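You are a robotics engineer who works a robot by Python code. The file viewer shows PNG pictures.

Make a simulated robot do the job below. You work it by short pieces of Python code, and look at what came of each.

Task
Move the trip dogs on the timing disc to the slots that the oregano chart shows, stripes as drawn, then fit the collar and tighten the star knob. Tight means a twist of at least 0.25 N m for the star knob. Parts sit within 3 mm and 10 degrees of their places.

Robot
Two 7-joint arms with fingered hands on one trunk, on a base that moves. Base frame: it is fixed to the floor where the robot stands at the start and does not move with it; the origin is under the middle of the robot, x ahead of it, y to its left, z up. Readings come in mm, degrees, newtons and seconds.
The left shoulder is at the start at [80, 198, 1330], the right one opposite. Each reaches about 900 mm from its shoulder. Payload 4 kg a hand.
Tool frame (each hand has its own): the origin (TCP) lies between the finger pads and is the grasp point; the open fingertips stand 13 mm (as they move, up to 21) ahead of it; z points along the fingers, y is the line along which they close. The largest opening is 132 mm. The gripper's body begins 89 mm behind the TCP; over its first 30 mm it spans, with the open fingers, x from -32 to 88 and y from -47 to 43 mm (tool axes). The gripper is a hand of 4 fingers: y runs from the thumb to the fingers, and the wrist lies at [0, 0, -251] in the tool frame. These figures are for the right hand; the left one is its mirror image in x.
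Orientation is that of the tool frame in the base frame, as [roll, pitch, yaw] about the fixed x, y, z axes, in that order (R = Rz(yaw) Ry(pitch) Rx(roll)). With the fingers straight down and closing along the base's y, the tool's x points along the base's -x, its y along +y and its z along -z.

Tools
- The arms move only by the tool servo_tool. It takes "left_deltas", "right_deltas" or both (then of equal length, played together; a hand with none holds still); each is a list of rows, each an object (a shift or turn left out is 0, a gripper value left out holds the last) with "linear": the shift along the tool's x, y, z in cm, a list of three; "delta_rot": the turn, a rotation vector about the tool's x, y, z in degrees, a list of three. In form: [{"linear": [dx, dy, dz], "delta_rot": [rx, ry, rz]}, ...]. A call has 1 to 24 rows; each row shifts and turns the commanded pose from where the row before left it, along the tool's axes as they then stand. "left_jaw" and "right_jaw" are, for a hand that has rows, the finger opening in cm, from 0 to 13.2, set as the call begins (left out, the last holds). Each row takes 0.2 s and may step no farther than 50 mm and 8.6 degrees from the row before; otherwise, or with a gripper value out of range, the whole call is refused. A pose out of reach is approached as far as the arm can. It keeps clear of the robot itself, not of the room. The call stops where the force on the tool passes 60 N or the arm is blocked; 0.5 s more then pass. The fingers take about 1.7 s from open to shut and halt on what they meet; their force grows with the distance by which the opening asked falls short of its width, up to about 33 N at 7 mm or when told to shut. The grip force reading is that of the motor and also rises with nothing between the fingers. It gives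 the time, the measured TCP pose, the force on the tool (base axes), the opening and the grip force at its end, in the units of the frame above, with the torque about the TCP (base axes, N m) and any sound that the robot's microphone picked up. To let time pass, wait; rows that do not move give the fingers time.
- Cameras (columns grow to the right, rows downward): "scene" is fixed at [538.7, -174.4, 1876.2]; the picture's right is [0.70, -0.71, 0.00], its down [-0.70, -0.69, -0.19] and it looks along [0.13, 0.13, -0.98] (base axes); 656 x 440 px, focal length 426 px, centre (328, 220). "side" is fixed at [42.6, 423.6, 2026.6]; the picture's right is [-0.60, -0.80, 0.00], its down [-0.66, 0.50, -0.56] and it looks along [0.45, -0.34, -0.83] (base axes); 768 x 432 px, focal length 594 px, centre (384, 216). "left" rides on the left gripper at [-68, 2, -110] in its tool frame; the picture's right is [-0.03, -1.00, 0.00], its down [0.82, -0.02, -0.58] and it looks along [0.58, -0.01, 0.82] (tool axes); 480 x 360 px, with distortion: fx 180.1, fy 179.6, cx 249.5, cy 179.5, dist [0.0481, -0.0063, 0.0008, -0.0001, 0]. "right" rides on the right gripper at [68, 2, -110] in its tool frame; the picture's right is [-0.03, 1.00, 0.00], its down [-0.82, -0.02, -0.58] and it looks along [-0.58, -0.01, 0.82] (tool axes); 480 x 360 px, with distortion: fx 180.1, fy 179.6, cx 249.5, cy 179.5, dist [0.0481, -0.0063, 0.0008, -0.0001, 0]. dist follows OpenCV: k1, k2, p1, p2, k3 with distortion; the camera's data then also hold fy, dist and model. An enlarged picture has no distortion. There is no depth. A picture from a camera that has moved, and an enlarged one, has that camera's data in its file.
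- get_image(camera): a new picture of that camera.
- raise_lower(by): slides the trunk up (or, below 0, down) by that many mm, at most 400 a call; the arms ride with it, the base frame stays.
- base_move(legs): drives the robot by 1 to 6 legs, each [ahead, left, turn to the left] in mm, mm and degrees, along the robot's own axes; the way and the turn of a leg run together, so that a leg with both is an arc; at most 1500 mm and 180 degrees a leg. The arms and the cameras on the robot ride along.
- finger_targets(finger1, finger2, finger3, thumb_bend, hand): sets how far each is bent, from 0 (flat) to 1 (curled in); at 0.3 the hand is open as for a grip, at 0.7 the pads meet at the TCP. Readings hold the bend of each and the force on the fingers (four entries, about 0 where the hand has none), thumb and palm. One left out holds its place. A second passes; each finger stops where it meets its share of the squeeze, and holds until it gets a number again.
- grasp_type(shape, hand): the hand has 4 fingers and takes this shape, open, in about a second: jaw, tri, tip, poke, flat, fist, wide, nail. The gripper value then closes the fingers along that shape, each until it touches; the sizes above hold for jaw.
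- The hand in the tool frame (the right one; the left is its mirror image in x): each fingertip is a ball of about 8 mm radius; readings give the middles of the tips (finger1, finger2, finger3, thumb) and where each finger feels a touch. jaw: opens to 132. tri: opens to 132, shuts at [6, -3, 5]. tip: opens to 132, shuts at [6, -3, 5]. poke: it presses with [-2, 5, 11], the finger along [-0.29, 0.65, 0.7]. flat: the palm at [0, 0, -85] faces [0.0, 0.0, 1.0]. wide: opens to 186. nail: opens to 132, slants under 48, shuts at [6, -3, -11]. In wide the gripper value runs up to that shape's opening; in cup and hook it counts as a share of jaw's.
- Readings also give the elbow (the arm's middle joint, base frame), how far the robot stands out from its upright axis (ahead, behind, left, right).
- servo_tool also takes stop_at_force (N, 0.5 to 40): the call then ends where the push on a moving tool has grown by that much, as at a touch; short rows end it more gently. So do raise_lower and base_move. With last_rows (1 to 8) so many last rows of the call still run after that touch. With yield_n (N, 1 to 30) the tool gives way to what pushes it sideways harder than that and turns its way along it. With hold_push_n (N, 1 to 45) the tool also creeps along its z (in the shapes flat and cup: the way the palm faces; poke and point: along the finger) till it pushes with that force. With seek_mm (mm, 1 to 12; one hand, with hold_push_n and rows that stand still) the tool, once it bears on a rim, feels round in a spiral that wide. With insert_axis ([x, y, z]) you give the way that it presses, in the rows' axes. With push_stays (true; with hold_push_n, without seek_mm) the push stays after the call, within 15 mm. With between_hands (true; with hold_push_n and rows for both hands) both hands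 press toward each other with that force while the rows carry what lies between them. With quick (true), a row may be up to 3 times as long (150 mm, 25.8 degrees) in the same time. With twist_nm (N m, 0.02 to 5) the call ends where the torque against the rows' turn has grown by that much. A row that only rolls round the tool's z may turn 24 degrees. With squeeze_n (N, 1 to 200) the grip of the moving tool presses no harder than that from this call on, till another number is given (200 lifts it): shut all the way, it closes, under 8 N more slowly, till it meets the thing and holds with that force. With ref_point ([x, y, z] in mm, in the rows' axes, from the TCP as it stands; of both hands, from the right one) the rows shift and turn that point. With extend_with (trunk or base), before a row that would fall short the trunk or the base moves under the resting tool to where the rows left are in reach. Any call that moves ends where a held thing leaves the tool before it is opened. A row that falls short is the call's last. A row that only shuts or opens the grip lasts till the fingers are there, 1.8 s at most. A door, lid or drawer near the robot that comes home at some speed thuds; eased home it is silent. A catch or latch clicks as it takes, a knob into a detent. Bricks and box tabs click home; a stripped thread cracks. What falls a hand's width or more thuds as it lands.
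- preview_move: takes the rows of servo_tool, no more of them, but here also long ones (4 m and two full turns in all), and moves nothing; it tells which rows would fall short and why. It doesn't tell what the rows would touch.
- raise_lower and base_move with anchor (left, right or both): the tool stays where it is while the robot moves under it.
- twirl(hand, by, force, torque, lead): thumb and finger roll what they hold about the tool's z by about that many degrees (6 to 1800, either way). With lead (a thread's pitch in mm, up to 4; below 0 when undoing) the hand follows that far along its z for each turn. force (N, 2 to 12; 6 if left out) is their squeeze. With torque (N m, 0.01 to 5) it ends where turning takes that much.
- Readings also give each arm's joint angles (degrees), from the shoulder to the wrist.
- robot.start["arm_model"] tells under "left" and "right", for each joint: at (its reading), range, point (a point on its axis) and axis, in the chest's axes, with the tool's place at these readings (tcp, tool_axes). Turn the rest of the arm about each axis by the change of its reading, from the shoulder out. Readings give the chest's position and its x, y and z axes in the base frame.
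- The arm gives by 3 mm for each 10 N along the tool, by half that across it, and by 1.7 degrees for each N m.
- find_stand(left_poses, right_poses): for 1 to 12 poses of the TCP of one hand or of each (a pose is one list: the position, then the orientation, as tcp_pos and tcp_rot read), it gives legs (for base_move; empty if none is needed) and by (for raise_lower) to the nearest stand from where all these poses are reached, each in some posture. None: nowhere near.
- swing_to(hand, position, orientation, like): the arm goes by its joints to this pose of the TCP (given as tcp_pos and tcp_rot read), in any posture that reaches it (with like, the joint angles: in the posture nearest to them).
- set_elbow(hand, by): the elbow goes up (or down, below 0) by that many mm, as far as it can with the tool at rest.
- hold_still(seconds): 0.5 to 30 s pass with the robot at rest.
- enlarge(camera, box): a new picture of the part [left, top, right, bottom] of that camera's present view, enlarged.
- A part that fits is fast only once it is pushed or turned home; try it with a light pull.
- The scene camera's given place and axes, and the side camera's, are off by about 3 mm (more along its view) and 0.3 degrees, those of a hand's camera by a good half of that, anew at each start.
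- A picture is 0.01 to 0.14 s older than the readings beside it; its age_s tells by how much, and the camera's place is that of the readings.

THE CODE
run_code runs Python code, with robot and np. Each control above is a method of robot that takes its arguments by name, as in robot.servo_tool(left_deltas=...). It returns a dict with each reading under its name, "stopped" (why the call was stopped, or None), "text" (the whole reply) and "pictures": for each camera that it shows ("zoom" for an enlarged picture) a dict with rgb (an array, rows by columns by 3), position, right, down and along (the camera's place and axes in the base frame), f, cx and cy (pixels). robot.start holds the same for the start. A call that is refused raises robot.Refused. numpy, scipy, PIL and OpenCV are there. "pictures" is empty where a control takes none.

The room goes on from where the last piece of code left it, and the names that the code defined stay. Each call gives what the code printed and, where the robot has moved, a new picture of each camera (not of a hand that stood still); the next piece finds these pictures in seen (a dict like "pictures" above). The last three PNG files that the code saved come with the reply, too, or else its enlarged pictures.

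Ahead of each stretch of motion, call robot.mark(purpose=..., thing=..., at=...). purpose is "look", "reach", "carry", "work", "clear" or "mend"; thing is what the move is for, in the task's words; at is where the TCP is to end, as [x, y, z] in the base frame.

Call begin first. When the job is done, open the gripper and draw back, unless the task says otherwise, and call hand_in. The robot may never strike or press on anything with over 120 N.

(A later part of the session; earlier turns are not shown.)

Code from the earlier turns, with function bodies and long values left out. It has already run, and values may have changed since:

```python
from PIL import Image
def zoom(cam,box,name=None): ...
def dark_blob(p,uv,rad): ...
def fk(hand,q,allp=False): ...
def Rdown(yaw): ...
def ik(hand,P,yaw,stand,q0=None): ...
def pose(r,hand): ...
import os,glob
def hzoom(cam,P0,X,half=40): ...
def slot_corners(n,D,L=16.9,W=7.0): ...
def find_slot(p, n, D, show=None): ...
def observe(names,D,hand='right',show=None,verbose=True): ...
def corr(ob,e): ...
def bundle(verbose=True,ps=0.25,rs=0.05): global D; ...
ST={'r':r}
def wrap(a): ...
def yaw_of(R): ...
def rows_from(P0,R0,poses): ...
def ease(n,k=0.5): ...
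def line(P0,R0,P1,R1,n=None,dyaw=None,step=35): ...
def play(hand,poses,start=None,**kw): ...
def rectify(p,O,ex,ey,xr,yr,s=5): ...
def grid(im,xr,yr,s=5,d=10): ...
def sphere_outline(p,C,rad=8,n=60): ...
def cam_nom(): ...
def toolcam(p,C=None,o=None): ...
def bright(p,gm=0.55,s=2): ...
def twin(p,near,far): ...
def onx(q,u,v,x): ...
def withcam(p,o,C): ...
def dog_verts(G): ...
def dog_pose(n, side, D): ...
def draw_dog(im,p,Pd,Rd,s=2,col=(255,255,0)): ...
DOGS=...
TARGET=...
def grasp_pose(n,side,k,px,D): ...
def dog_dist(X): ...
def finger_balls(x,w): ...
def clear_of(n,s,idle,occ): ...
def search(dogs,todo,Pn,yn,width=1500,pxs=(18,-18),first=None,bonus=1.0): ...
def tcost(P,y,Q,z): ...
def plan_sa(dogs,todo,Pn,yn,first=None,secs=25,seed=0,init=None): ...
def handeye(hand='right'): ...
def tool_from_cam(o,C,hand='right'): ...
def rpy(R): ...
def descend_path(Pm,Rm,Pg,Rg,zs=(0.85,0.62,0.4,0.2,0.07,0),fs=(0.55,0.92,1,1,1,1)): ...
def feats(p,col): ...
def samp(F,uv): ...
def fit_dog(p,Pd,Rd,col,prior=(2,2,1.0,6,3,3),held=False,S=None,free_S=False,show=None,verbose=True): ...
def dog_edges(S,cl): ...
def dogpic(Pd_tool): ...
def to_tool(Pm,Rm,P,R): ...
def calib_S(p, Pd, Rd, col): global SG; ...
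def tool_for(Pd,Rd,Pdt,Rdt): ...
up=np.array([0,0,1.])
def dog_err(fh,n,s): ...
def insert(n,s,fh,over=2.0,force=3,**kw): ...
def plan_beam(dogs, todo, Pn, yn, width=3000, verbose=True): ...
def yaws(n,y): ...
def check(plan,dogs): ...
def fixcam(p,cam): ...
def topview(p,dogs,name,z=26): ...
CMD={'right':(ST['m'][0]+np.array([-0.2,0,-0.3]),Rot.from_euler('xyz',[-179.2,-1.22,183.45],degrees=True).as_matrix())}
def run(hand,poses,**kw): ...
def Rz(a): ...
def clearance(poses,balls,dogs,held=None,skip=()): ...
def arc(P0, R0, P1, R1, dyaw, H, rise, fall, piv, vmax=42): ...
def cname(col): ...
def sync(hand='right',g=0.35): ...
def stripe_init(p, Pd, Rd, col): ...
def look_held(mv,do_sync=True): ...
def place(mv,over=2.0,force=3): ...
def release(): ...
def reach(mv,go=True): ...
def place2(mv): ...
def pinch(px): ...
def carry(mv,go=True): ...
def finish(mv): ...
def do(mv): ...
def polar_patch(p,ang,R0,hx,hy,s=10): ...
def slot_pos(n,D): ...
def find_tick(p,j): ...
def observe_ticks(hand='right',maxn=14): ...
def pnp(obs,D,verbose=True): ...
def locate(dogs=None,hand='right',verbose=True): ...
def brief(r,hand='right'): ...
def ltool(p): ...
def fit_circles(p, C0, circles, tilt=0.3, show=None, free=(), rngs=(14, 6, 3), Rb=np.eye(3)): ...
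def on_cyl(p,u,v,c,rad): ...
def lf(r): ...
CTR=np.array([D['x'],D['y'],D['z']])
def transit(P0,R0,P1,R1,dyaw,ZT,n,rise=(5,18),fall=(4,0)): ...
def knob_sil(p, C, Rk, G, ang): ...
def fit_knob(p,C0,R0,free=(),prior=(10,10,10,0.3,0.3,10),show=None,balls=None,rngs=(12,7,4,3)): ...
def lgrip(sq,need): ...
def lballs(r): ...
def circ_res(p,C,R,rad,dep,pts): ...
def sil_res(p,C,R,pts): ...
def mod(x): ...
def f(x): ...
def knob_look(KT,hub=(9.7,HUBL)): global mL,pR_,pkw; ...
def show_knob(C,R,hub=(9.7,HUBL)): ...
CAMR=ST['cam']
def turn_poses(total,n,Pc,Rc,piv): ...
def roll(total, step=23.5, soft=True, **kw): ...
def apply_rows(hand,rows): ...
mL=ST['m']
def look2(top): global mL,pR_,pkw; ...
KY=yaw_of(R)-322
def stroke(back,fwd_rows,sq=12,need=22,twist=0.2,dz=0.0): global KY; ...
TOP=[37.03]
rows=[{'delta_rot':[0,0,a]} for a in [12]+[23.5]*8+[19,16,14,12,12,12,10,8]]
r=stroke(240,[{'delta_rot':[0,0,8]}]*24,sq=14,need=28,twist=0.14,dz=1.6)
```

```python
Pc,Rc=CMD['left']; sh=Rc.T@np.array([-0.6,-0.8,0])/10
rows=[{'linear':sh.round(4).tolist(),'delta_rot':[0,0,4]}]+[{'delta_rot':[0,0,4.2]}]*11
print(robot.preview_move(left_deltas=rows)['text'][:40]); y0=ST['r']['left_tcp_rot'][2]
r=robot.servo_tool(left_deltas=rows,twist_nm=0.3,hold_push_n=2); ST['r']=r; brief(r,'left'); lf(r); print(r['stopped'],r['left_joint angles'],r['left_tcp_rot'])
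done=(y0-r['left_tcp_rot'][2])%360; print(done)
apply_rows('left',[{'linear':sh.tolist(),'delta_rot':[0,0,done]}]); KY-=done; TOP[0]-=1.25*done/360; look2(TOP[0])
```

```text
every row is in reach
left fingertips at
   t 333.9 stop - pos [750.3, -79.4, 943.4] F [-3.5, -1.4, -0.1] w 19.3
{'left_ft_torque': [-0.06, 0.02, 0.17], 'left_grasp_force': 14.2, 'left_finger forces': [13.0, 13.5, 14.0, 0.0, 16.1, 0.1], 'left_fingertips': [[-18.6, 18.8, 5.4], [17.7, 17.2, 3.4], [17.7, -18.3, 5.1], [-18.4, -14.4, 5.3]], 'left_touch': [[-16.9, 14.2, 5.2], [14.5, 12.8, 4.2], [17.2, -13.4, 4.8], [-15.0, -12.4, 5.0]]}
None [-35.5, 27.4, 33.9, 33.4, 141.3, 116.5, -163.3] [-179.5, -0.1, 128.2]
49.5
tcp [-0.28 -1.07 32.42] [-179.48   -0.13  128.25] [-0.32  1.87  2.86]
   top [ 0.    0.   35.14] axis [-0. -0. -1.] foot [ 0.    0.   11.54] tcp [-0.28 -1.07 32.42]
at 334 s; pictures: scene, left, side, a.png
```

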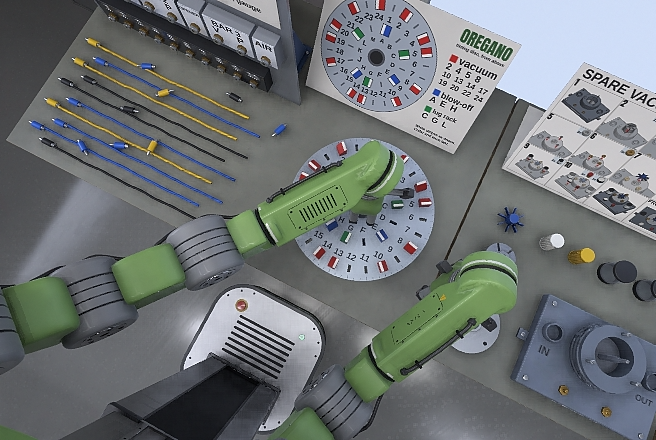

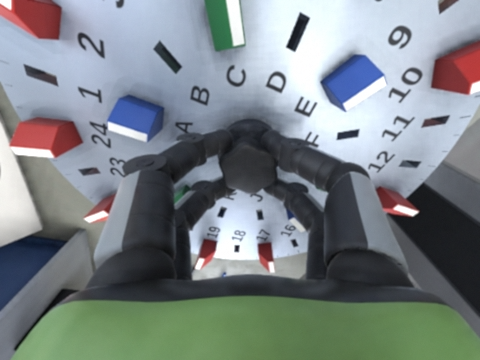

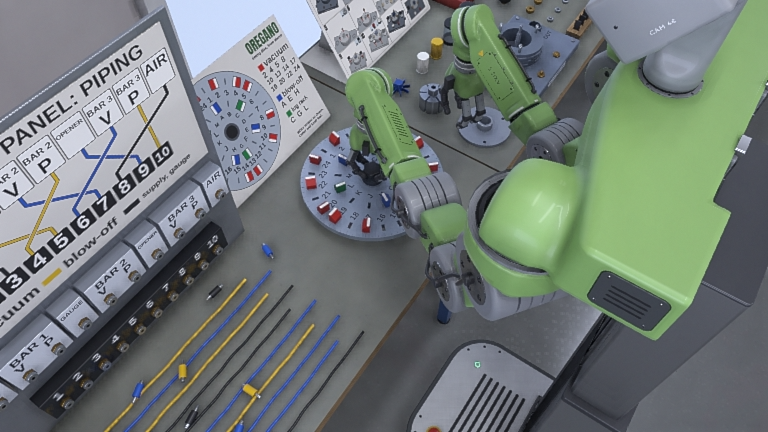

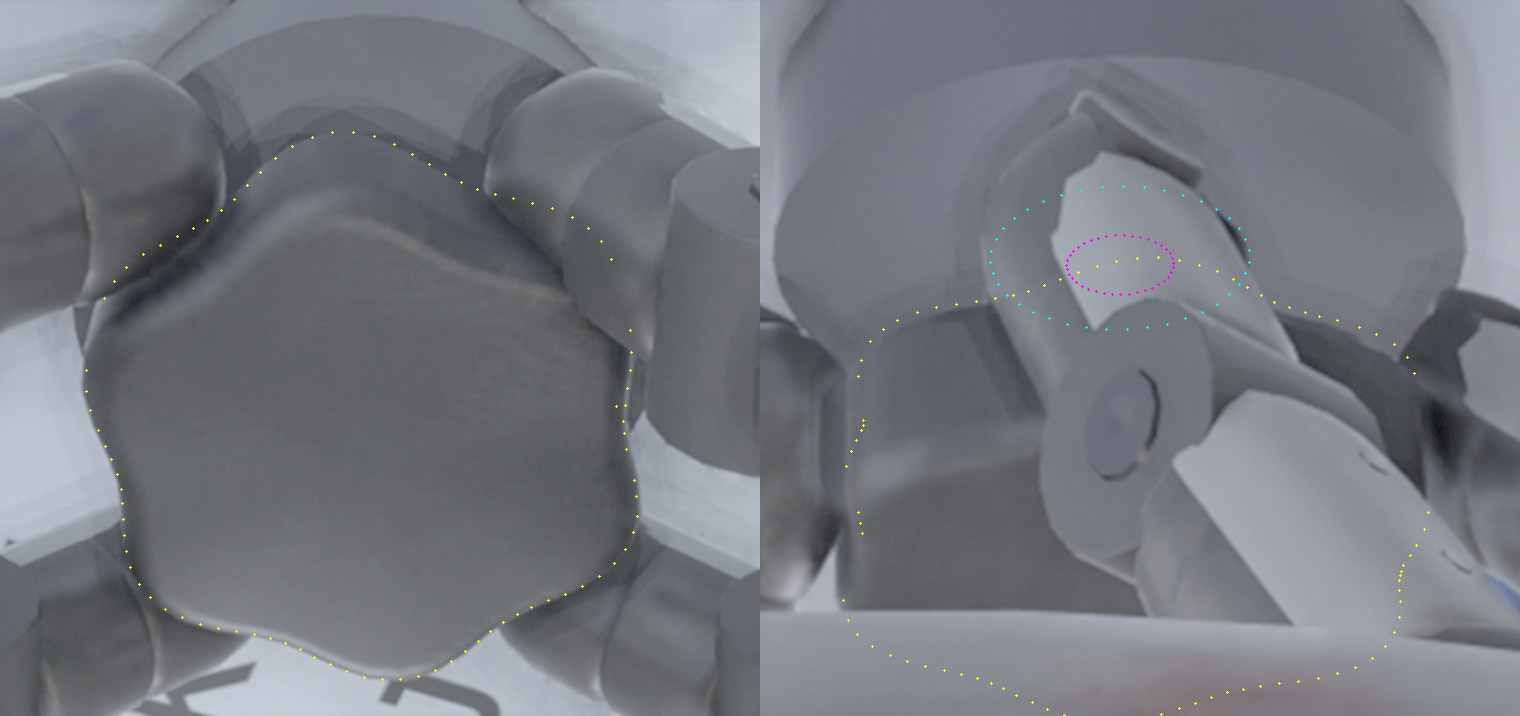

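```python
r=stroke(120,[{'delta_rot':[0,0,3.5]}]*24,sq=22,need=45,twist=0.42,dz=2.0)
print([l for l in r['text'].split('\n') if not l.startswith(('right_',))])
```

```text
t 338.6 stop - pos [751.7, -77.8, 943.5] F [-0.8, -0.9, -0.1] w 46.6
tcp [ 0.78  1.94 32.98] [ 179.85   -0.12 -111.95] [-1.18 -0.64  0.84]
   top [ 0.    0.   35.14] axis [-0. -0. -1.] foot [ 0.    0.   11.54] tcp [ 0.78  1.94 32.98]
   t 340.4 stop - pos [751.2, -77.3, 943.8] F [0.8, -1.2, 0.4] w 19.6
{'left_ft_torque': [0.03, 0.01, -0.01], 'left_grasp_force': 15.2, 'left_finger forces': [14.8, 12.7, 13.3, 0.0, 12.9, 0.1], 'left_fingertips': [[-18.1, 18.0, 5.2], [18.2, 17.1, 4.2], [18.3, -19.4, 5.4], [-19.3, -15.2, 4.9]], 'left_touch': [[-15.8, 14.6, 5.2], [15.2, 12.7, 3.8], [16.7, -15.4, 5.0], [-15.9, -11.4, 5.6]]}
   t 346.7 stop stopped in row 15 (left hand): the torque grew by the amount pos [754.0, -77.3, 943.2] F [3.3, -1.2, -0.1] w 19.2
{'left_ft_torque': [-0.05, -0.01, 0.13], 'left_grasp_force': 22.0, 'left_finger forces': [22.8, 26.2, 21.9, 0.1, 21.4, 0.0], 'left_fingertips': [[-18.3, 16.9, 4.6], [18.5, 15.7, 4.5], [17.7, -19.8, 4.0], [-18.9, -12.8, 4.9]], 'left_touch': [[-14.5, 15.3, 4.4], [15.2, 13.3, 4.0], [17.0, -15.4, 3.2], [-15.7, -9.7, 5.4]]}
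stopped in row 15 (left hand): the torque grew by the amount asked; the commanded pose is now the measured one [-35.5, 29.0, 26.5, 41.6, 139.3, 119.8, -92.2] [180.0, 0.0, -158.8]
turned 46.7
tcp [ 2.28  0.74 31.68] [-179.86   -0.11 -158.79] [-2.68  0.56  2.14]
   top [ 0.    0.   34.98] axis [-0.  0. -1.] foot [ 0.    0.   11.38] tcp [ 2.28  0.74 31.68]
['t: 346.7', 'left_tcp_pos: [754.0, -77.3, 943.2]', 'left_tcp_rot: [180.0, 0.0, -158.8]', 'left_force: [3.3, -1.2, -0.1]', 'left_ft_torque: [-0.05, -0.01, 0.13]', 'left_width: 19.2', 'left_grasp_force: 22.0', 'left_shape: jaw', 'left_bend: [0.65, 0.66, 0.63, 0.66]', 'left_finger forces: [22.8, 26.2, 21.9, 0.1, 21.4, 0.0]', 'left_fingertips: [[-18.3, 16.9, 4.6], [18.5, 15.7, 4.5], [17.7, -19.8, 4.0], [-18.9, -12.8, 4.9]]', 'left_touch: [[-14.5, 15.3, 4.4], [15.2, 13.3, 4.0], [17.0, -15.4, 3.2], [-15.7, -9.7, 5.4]]', 'left_joint angles: [-35.5, 29.0, 26.5, 41.6, 139.3, 119.8, -92.2]', 'left_elbow: [456.4, 14.2, 1192.4]', "left joints allow a turn about the tool's z of: [80.0, -260.0]", 'trunk travel left (down, up): [-816.0, 24.0]', 'robot x, y, heading: [211.9, -126.5, 18.0]', 'stands out: [624.0, 275.0, 290.0, 436.0]', 'chest position: [215.7, -126.6, 1405.6]', 'chest axes: [[0.9504, 0.3109, -0.0028], [-0.3109, 0.9505, 0.0015], [0.0032, -0.0005, 1.0]]', 'stopped in row 15 (left hand): the torque grew by the amount asked; the commanded pose is now the measured one']
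at 347 s; pictures: scene, left, side, b.png, a.png
```

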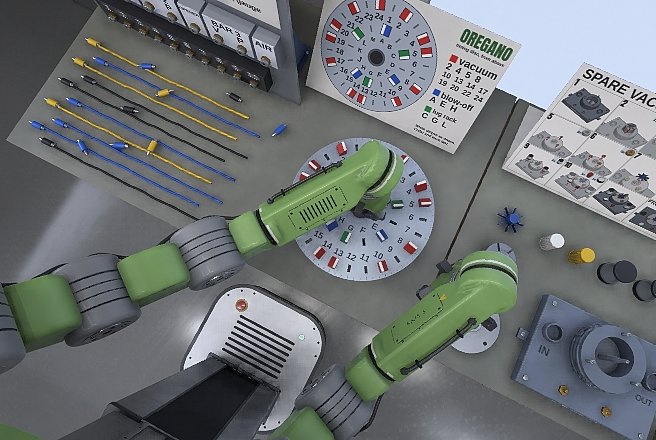

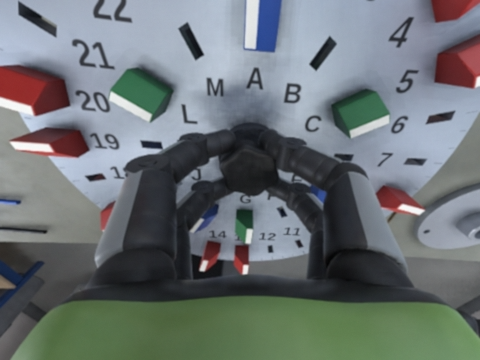

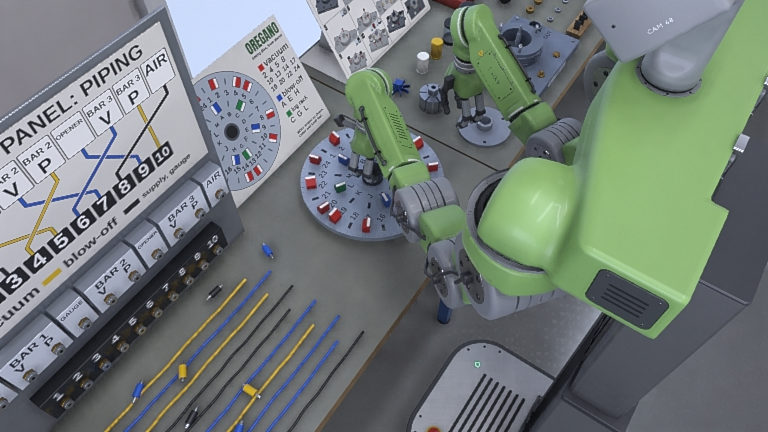

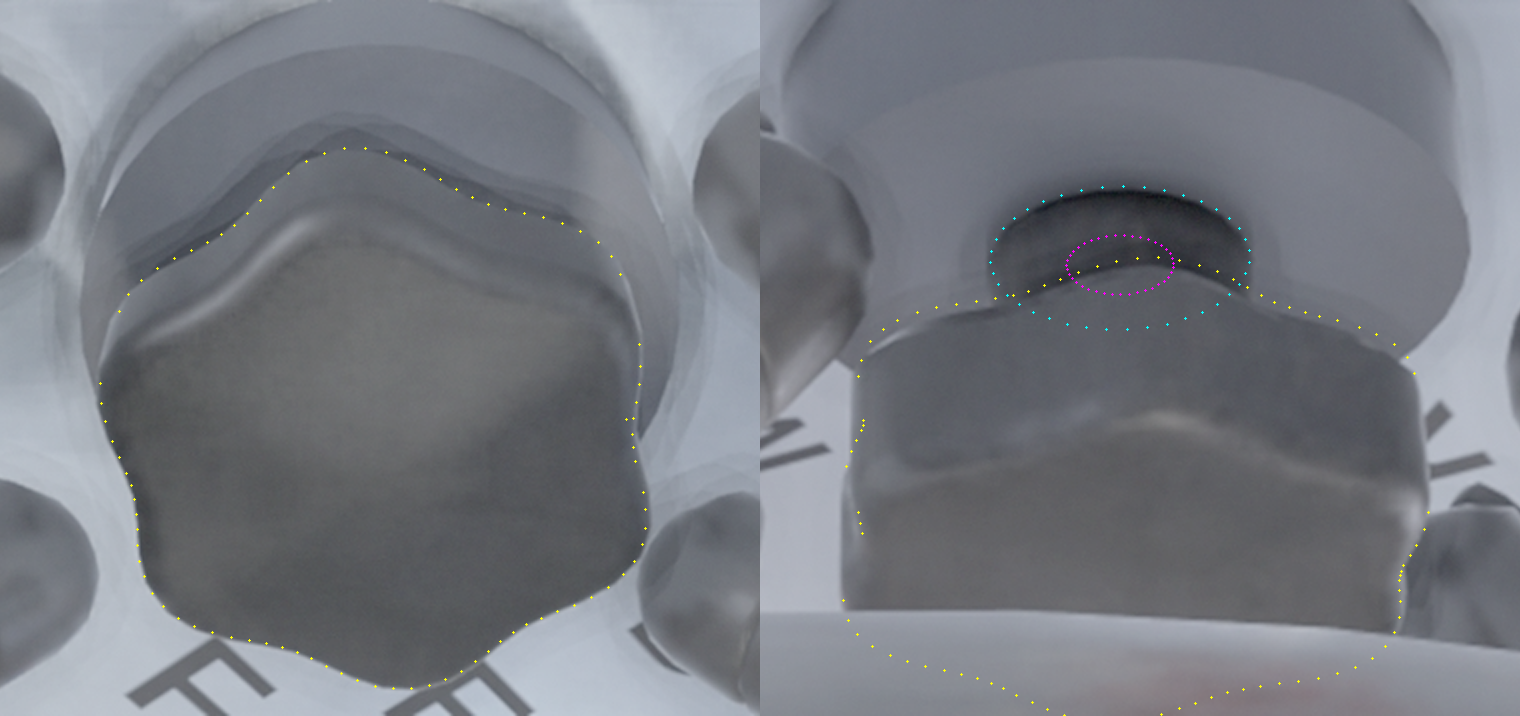

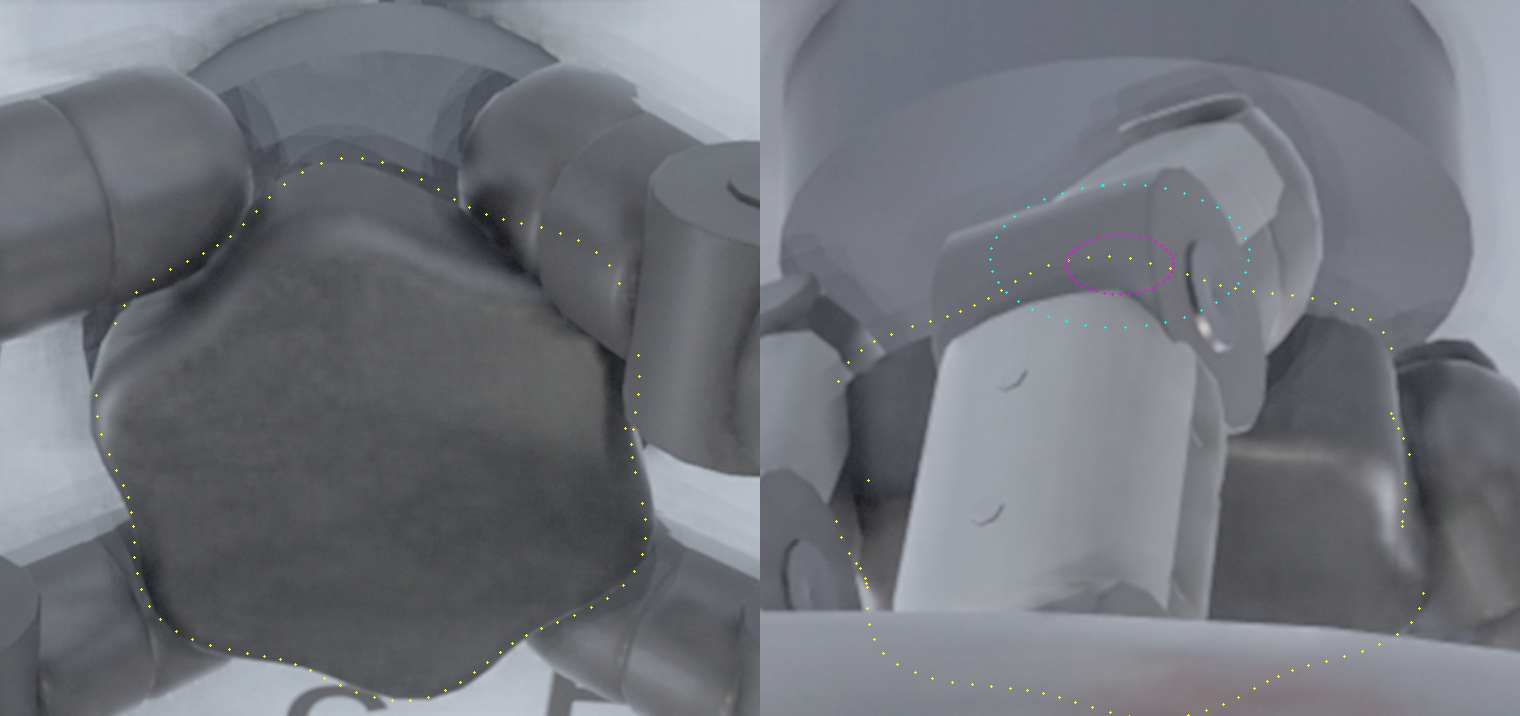

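```python
robot.mark(purpose='work',thing='star knob: tighten',at=ST['r']['left_tcp_pos'])
r=robot.servo_tool(left_deltas=[{'delta_rot':[0,0,1.5]}]*3+[{},{}],twist_nm=0.5); ST['r']=r; brief(r,'left'); lf(r); print(r['stopped'],r['left_tcp_rot'])
print([l for l in r['text'].split('\n') if 'mean' in l or not l.startswith(('right_','left_'))])
```

```text
t 349.0 stop - pos [754.2, -77.6, 943.1] F [3.6, -0.5, -0.2] w 18.6
{'left_ft_torque': [-0.03, -0.07, 0.44], 'left_grasp_force': 22.1, 'left_finger forces': [21.5, 33.3, 22.2, 0.0, 20.9, 0.1], 'left_fingertips': [[-18.3, 16.9, 4.6], [18.5, 15.7, 4.5], [17.7, -19.8, 4.0], [-19.3, -13.6, 4.2]], 'left_touch': [[-13.7, 15.7, 4.3], [14.3, 13.3, 4.3], [17.5, -15.9, 3.4], [-16.3, -9.4, 4.7]]}
None [-180.0, -0.4, -163.1]
['t: 349.0', 'left_mean force: [3.58, -0.13, 0.32]', 'right_mean force: [-0.08, -0.17, 0.0]', "left joints allow a turn about the tool's z of: [80.0, -270.0]", 'trunk travel left (down, up): [-816.0, 24.0]', 'robot x, y, heading: [211.9, -126.5, 18.0]', 'stands out: [624.0, 275.0, 290.0, 436.0]', 'chest position: [215.8, -126.6, 1405.6]', 'chest axes: [[0.9505, 0.3109, -0.0029], [-0.3109, 0.9505, 0.0015], [0.0032, -0.0006, 1.0]]']
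at 349 s; pictures: scene, left, side
```

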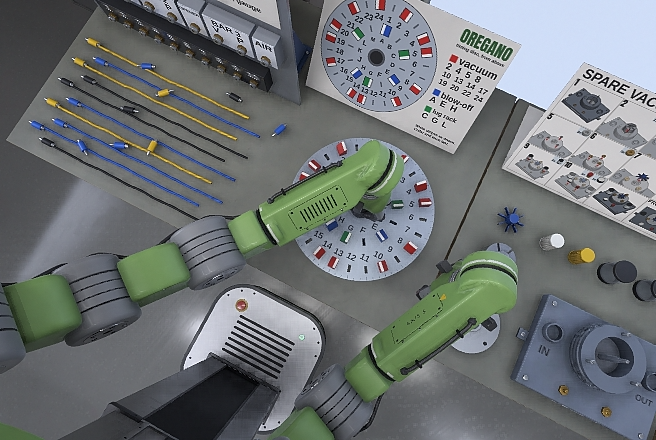

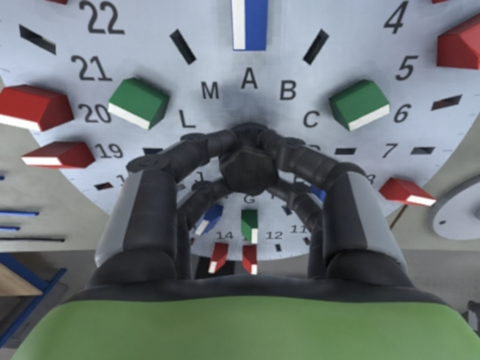

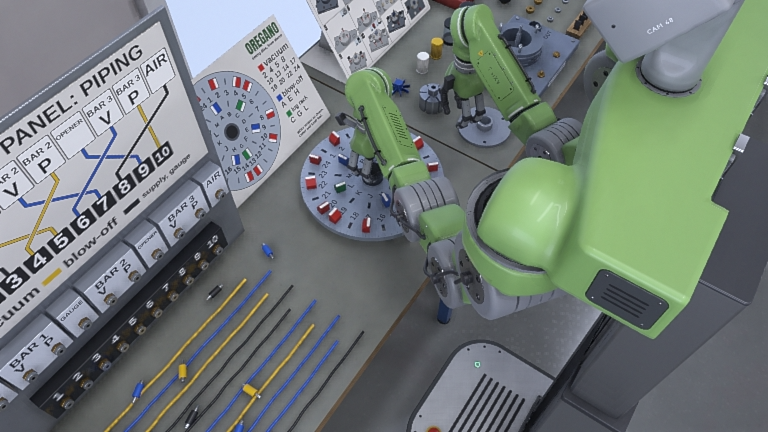

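```python
P0,R0=pose(ST['r'],'left'); R0=Rdown(yaw_of(R0)); CMD['left']=(P0,R0)
P1=np.array([585,165,1025.])
robot.mark(purpose='clear',thing='star knob',at=P1.tolist())
r=robot.servo_tool(left_deltas=[{}],left_jaw=5.2); ST['r']=r; brief(r,'left')
R1=Rz(20)@R0
poses=[(P0+up*10,R0),(P0+up*28,R0)]+[(P+up*14*np.sin(np.pi*(i+1)/10),R) for i,(P,R) in enumerate(line(P0+up*46,R0,P1,R1,n=10))]
c=clearance([(P0,R0)]+poses,np.vstack([finger_balls(18,52),finger_balls(-18,52)]),DOGS); print(c,robot.preview_move(left_deltas=rows_from(P0,R0,poses))['text'][:30]); assert c[0]>8
r=run('left',poses)
pt=fixcam(zoom('scene',[280,130,445,290]),'scene'); topview(pt,TARGET,'a.png')
zoom('side',[290,110,460,250],'b.png'); pR_=withcam(zoom('right',[225,232,295,285]),*CAMR); Image.fromarray(bright(pR_,0.6)).save('c.png')
```

```text
t 350.6 stop - pos [752.1, -77.8, 942.9] F [-0.1, 0.0, 0.0] w 52.8
(16.906790693372482, 'L') every row is in reach
left fin
   t 354.1 stop - pos [586.2, 166.5, 1025.6] F [-0.5, 0.4, -0.2] w 52.7
at 354 s; pictures: scene, left, side, a.png, b.png, c.png
```

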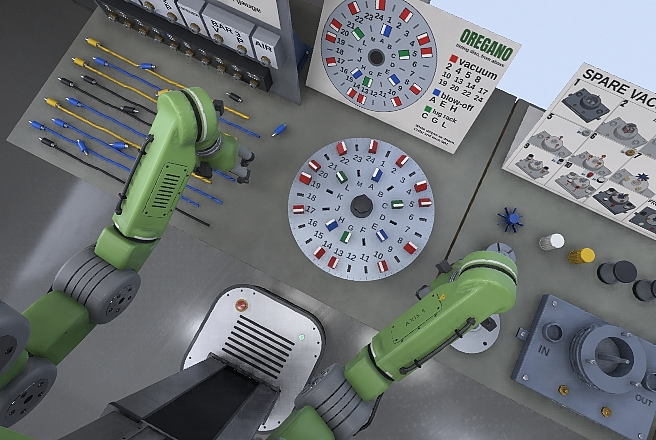

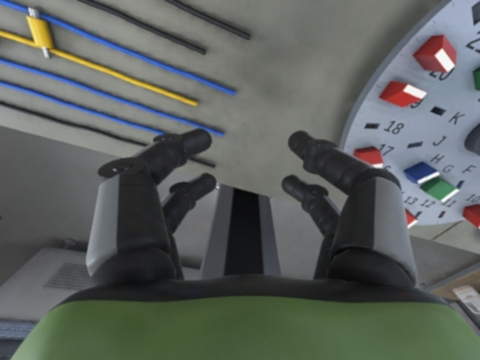

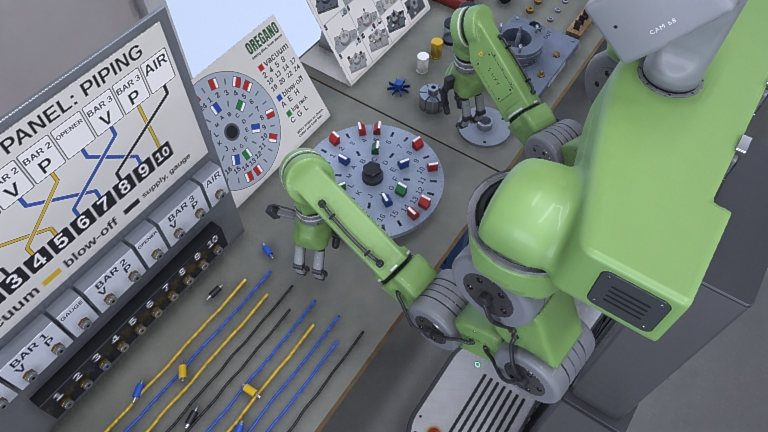

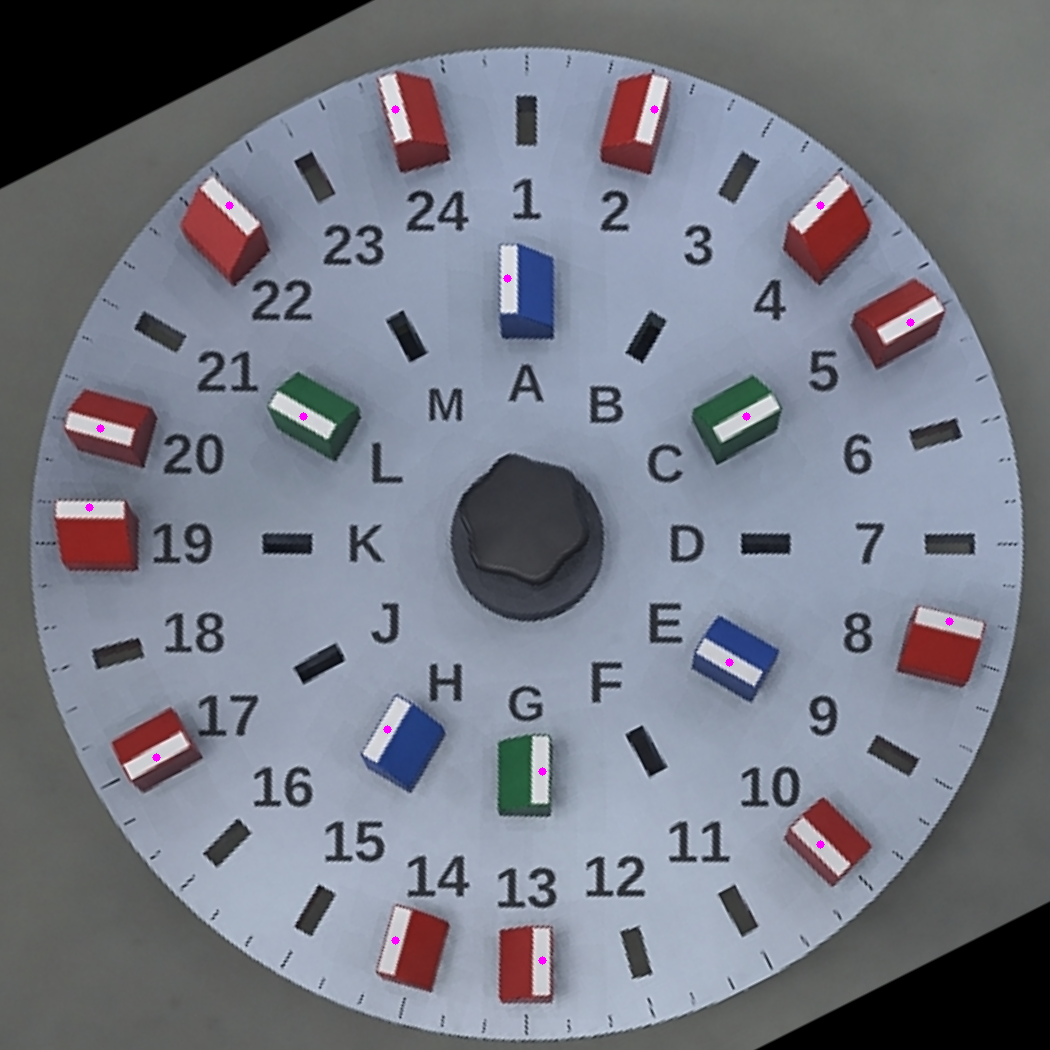

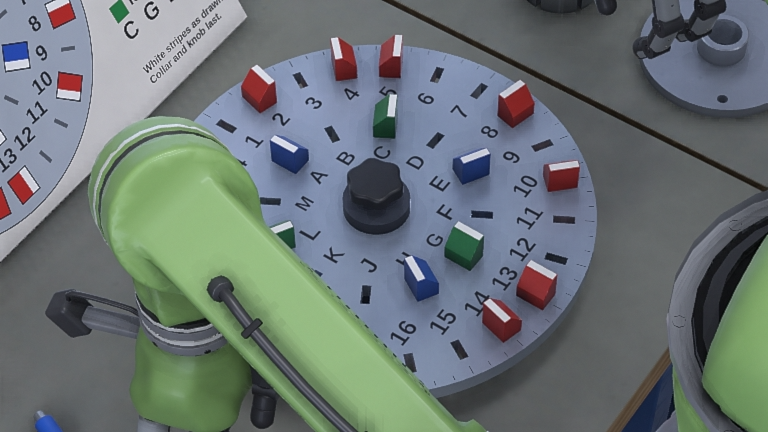

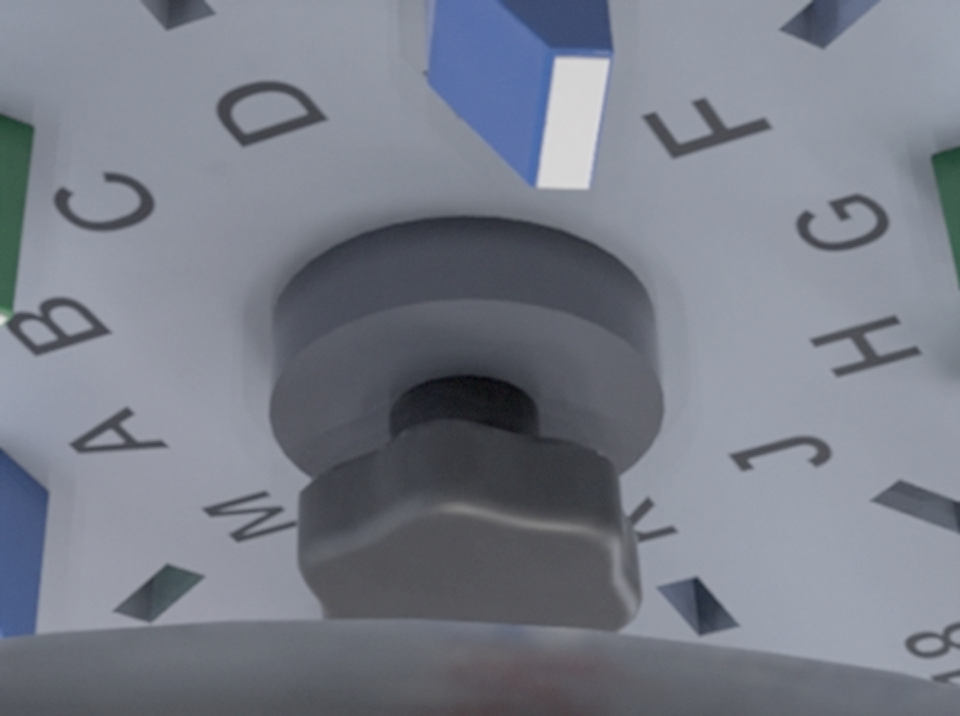

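Request:
hand_in()

```text
Handed in.
```

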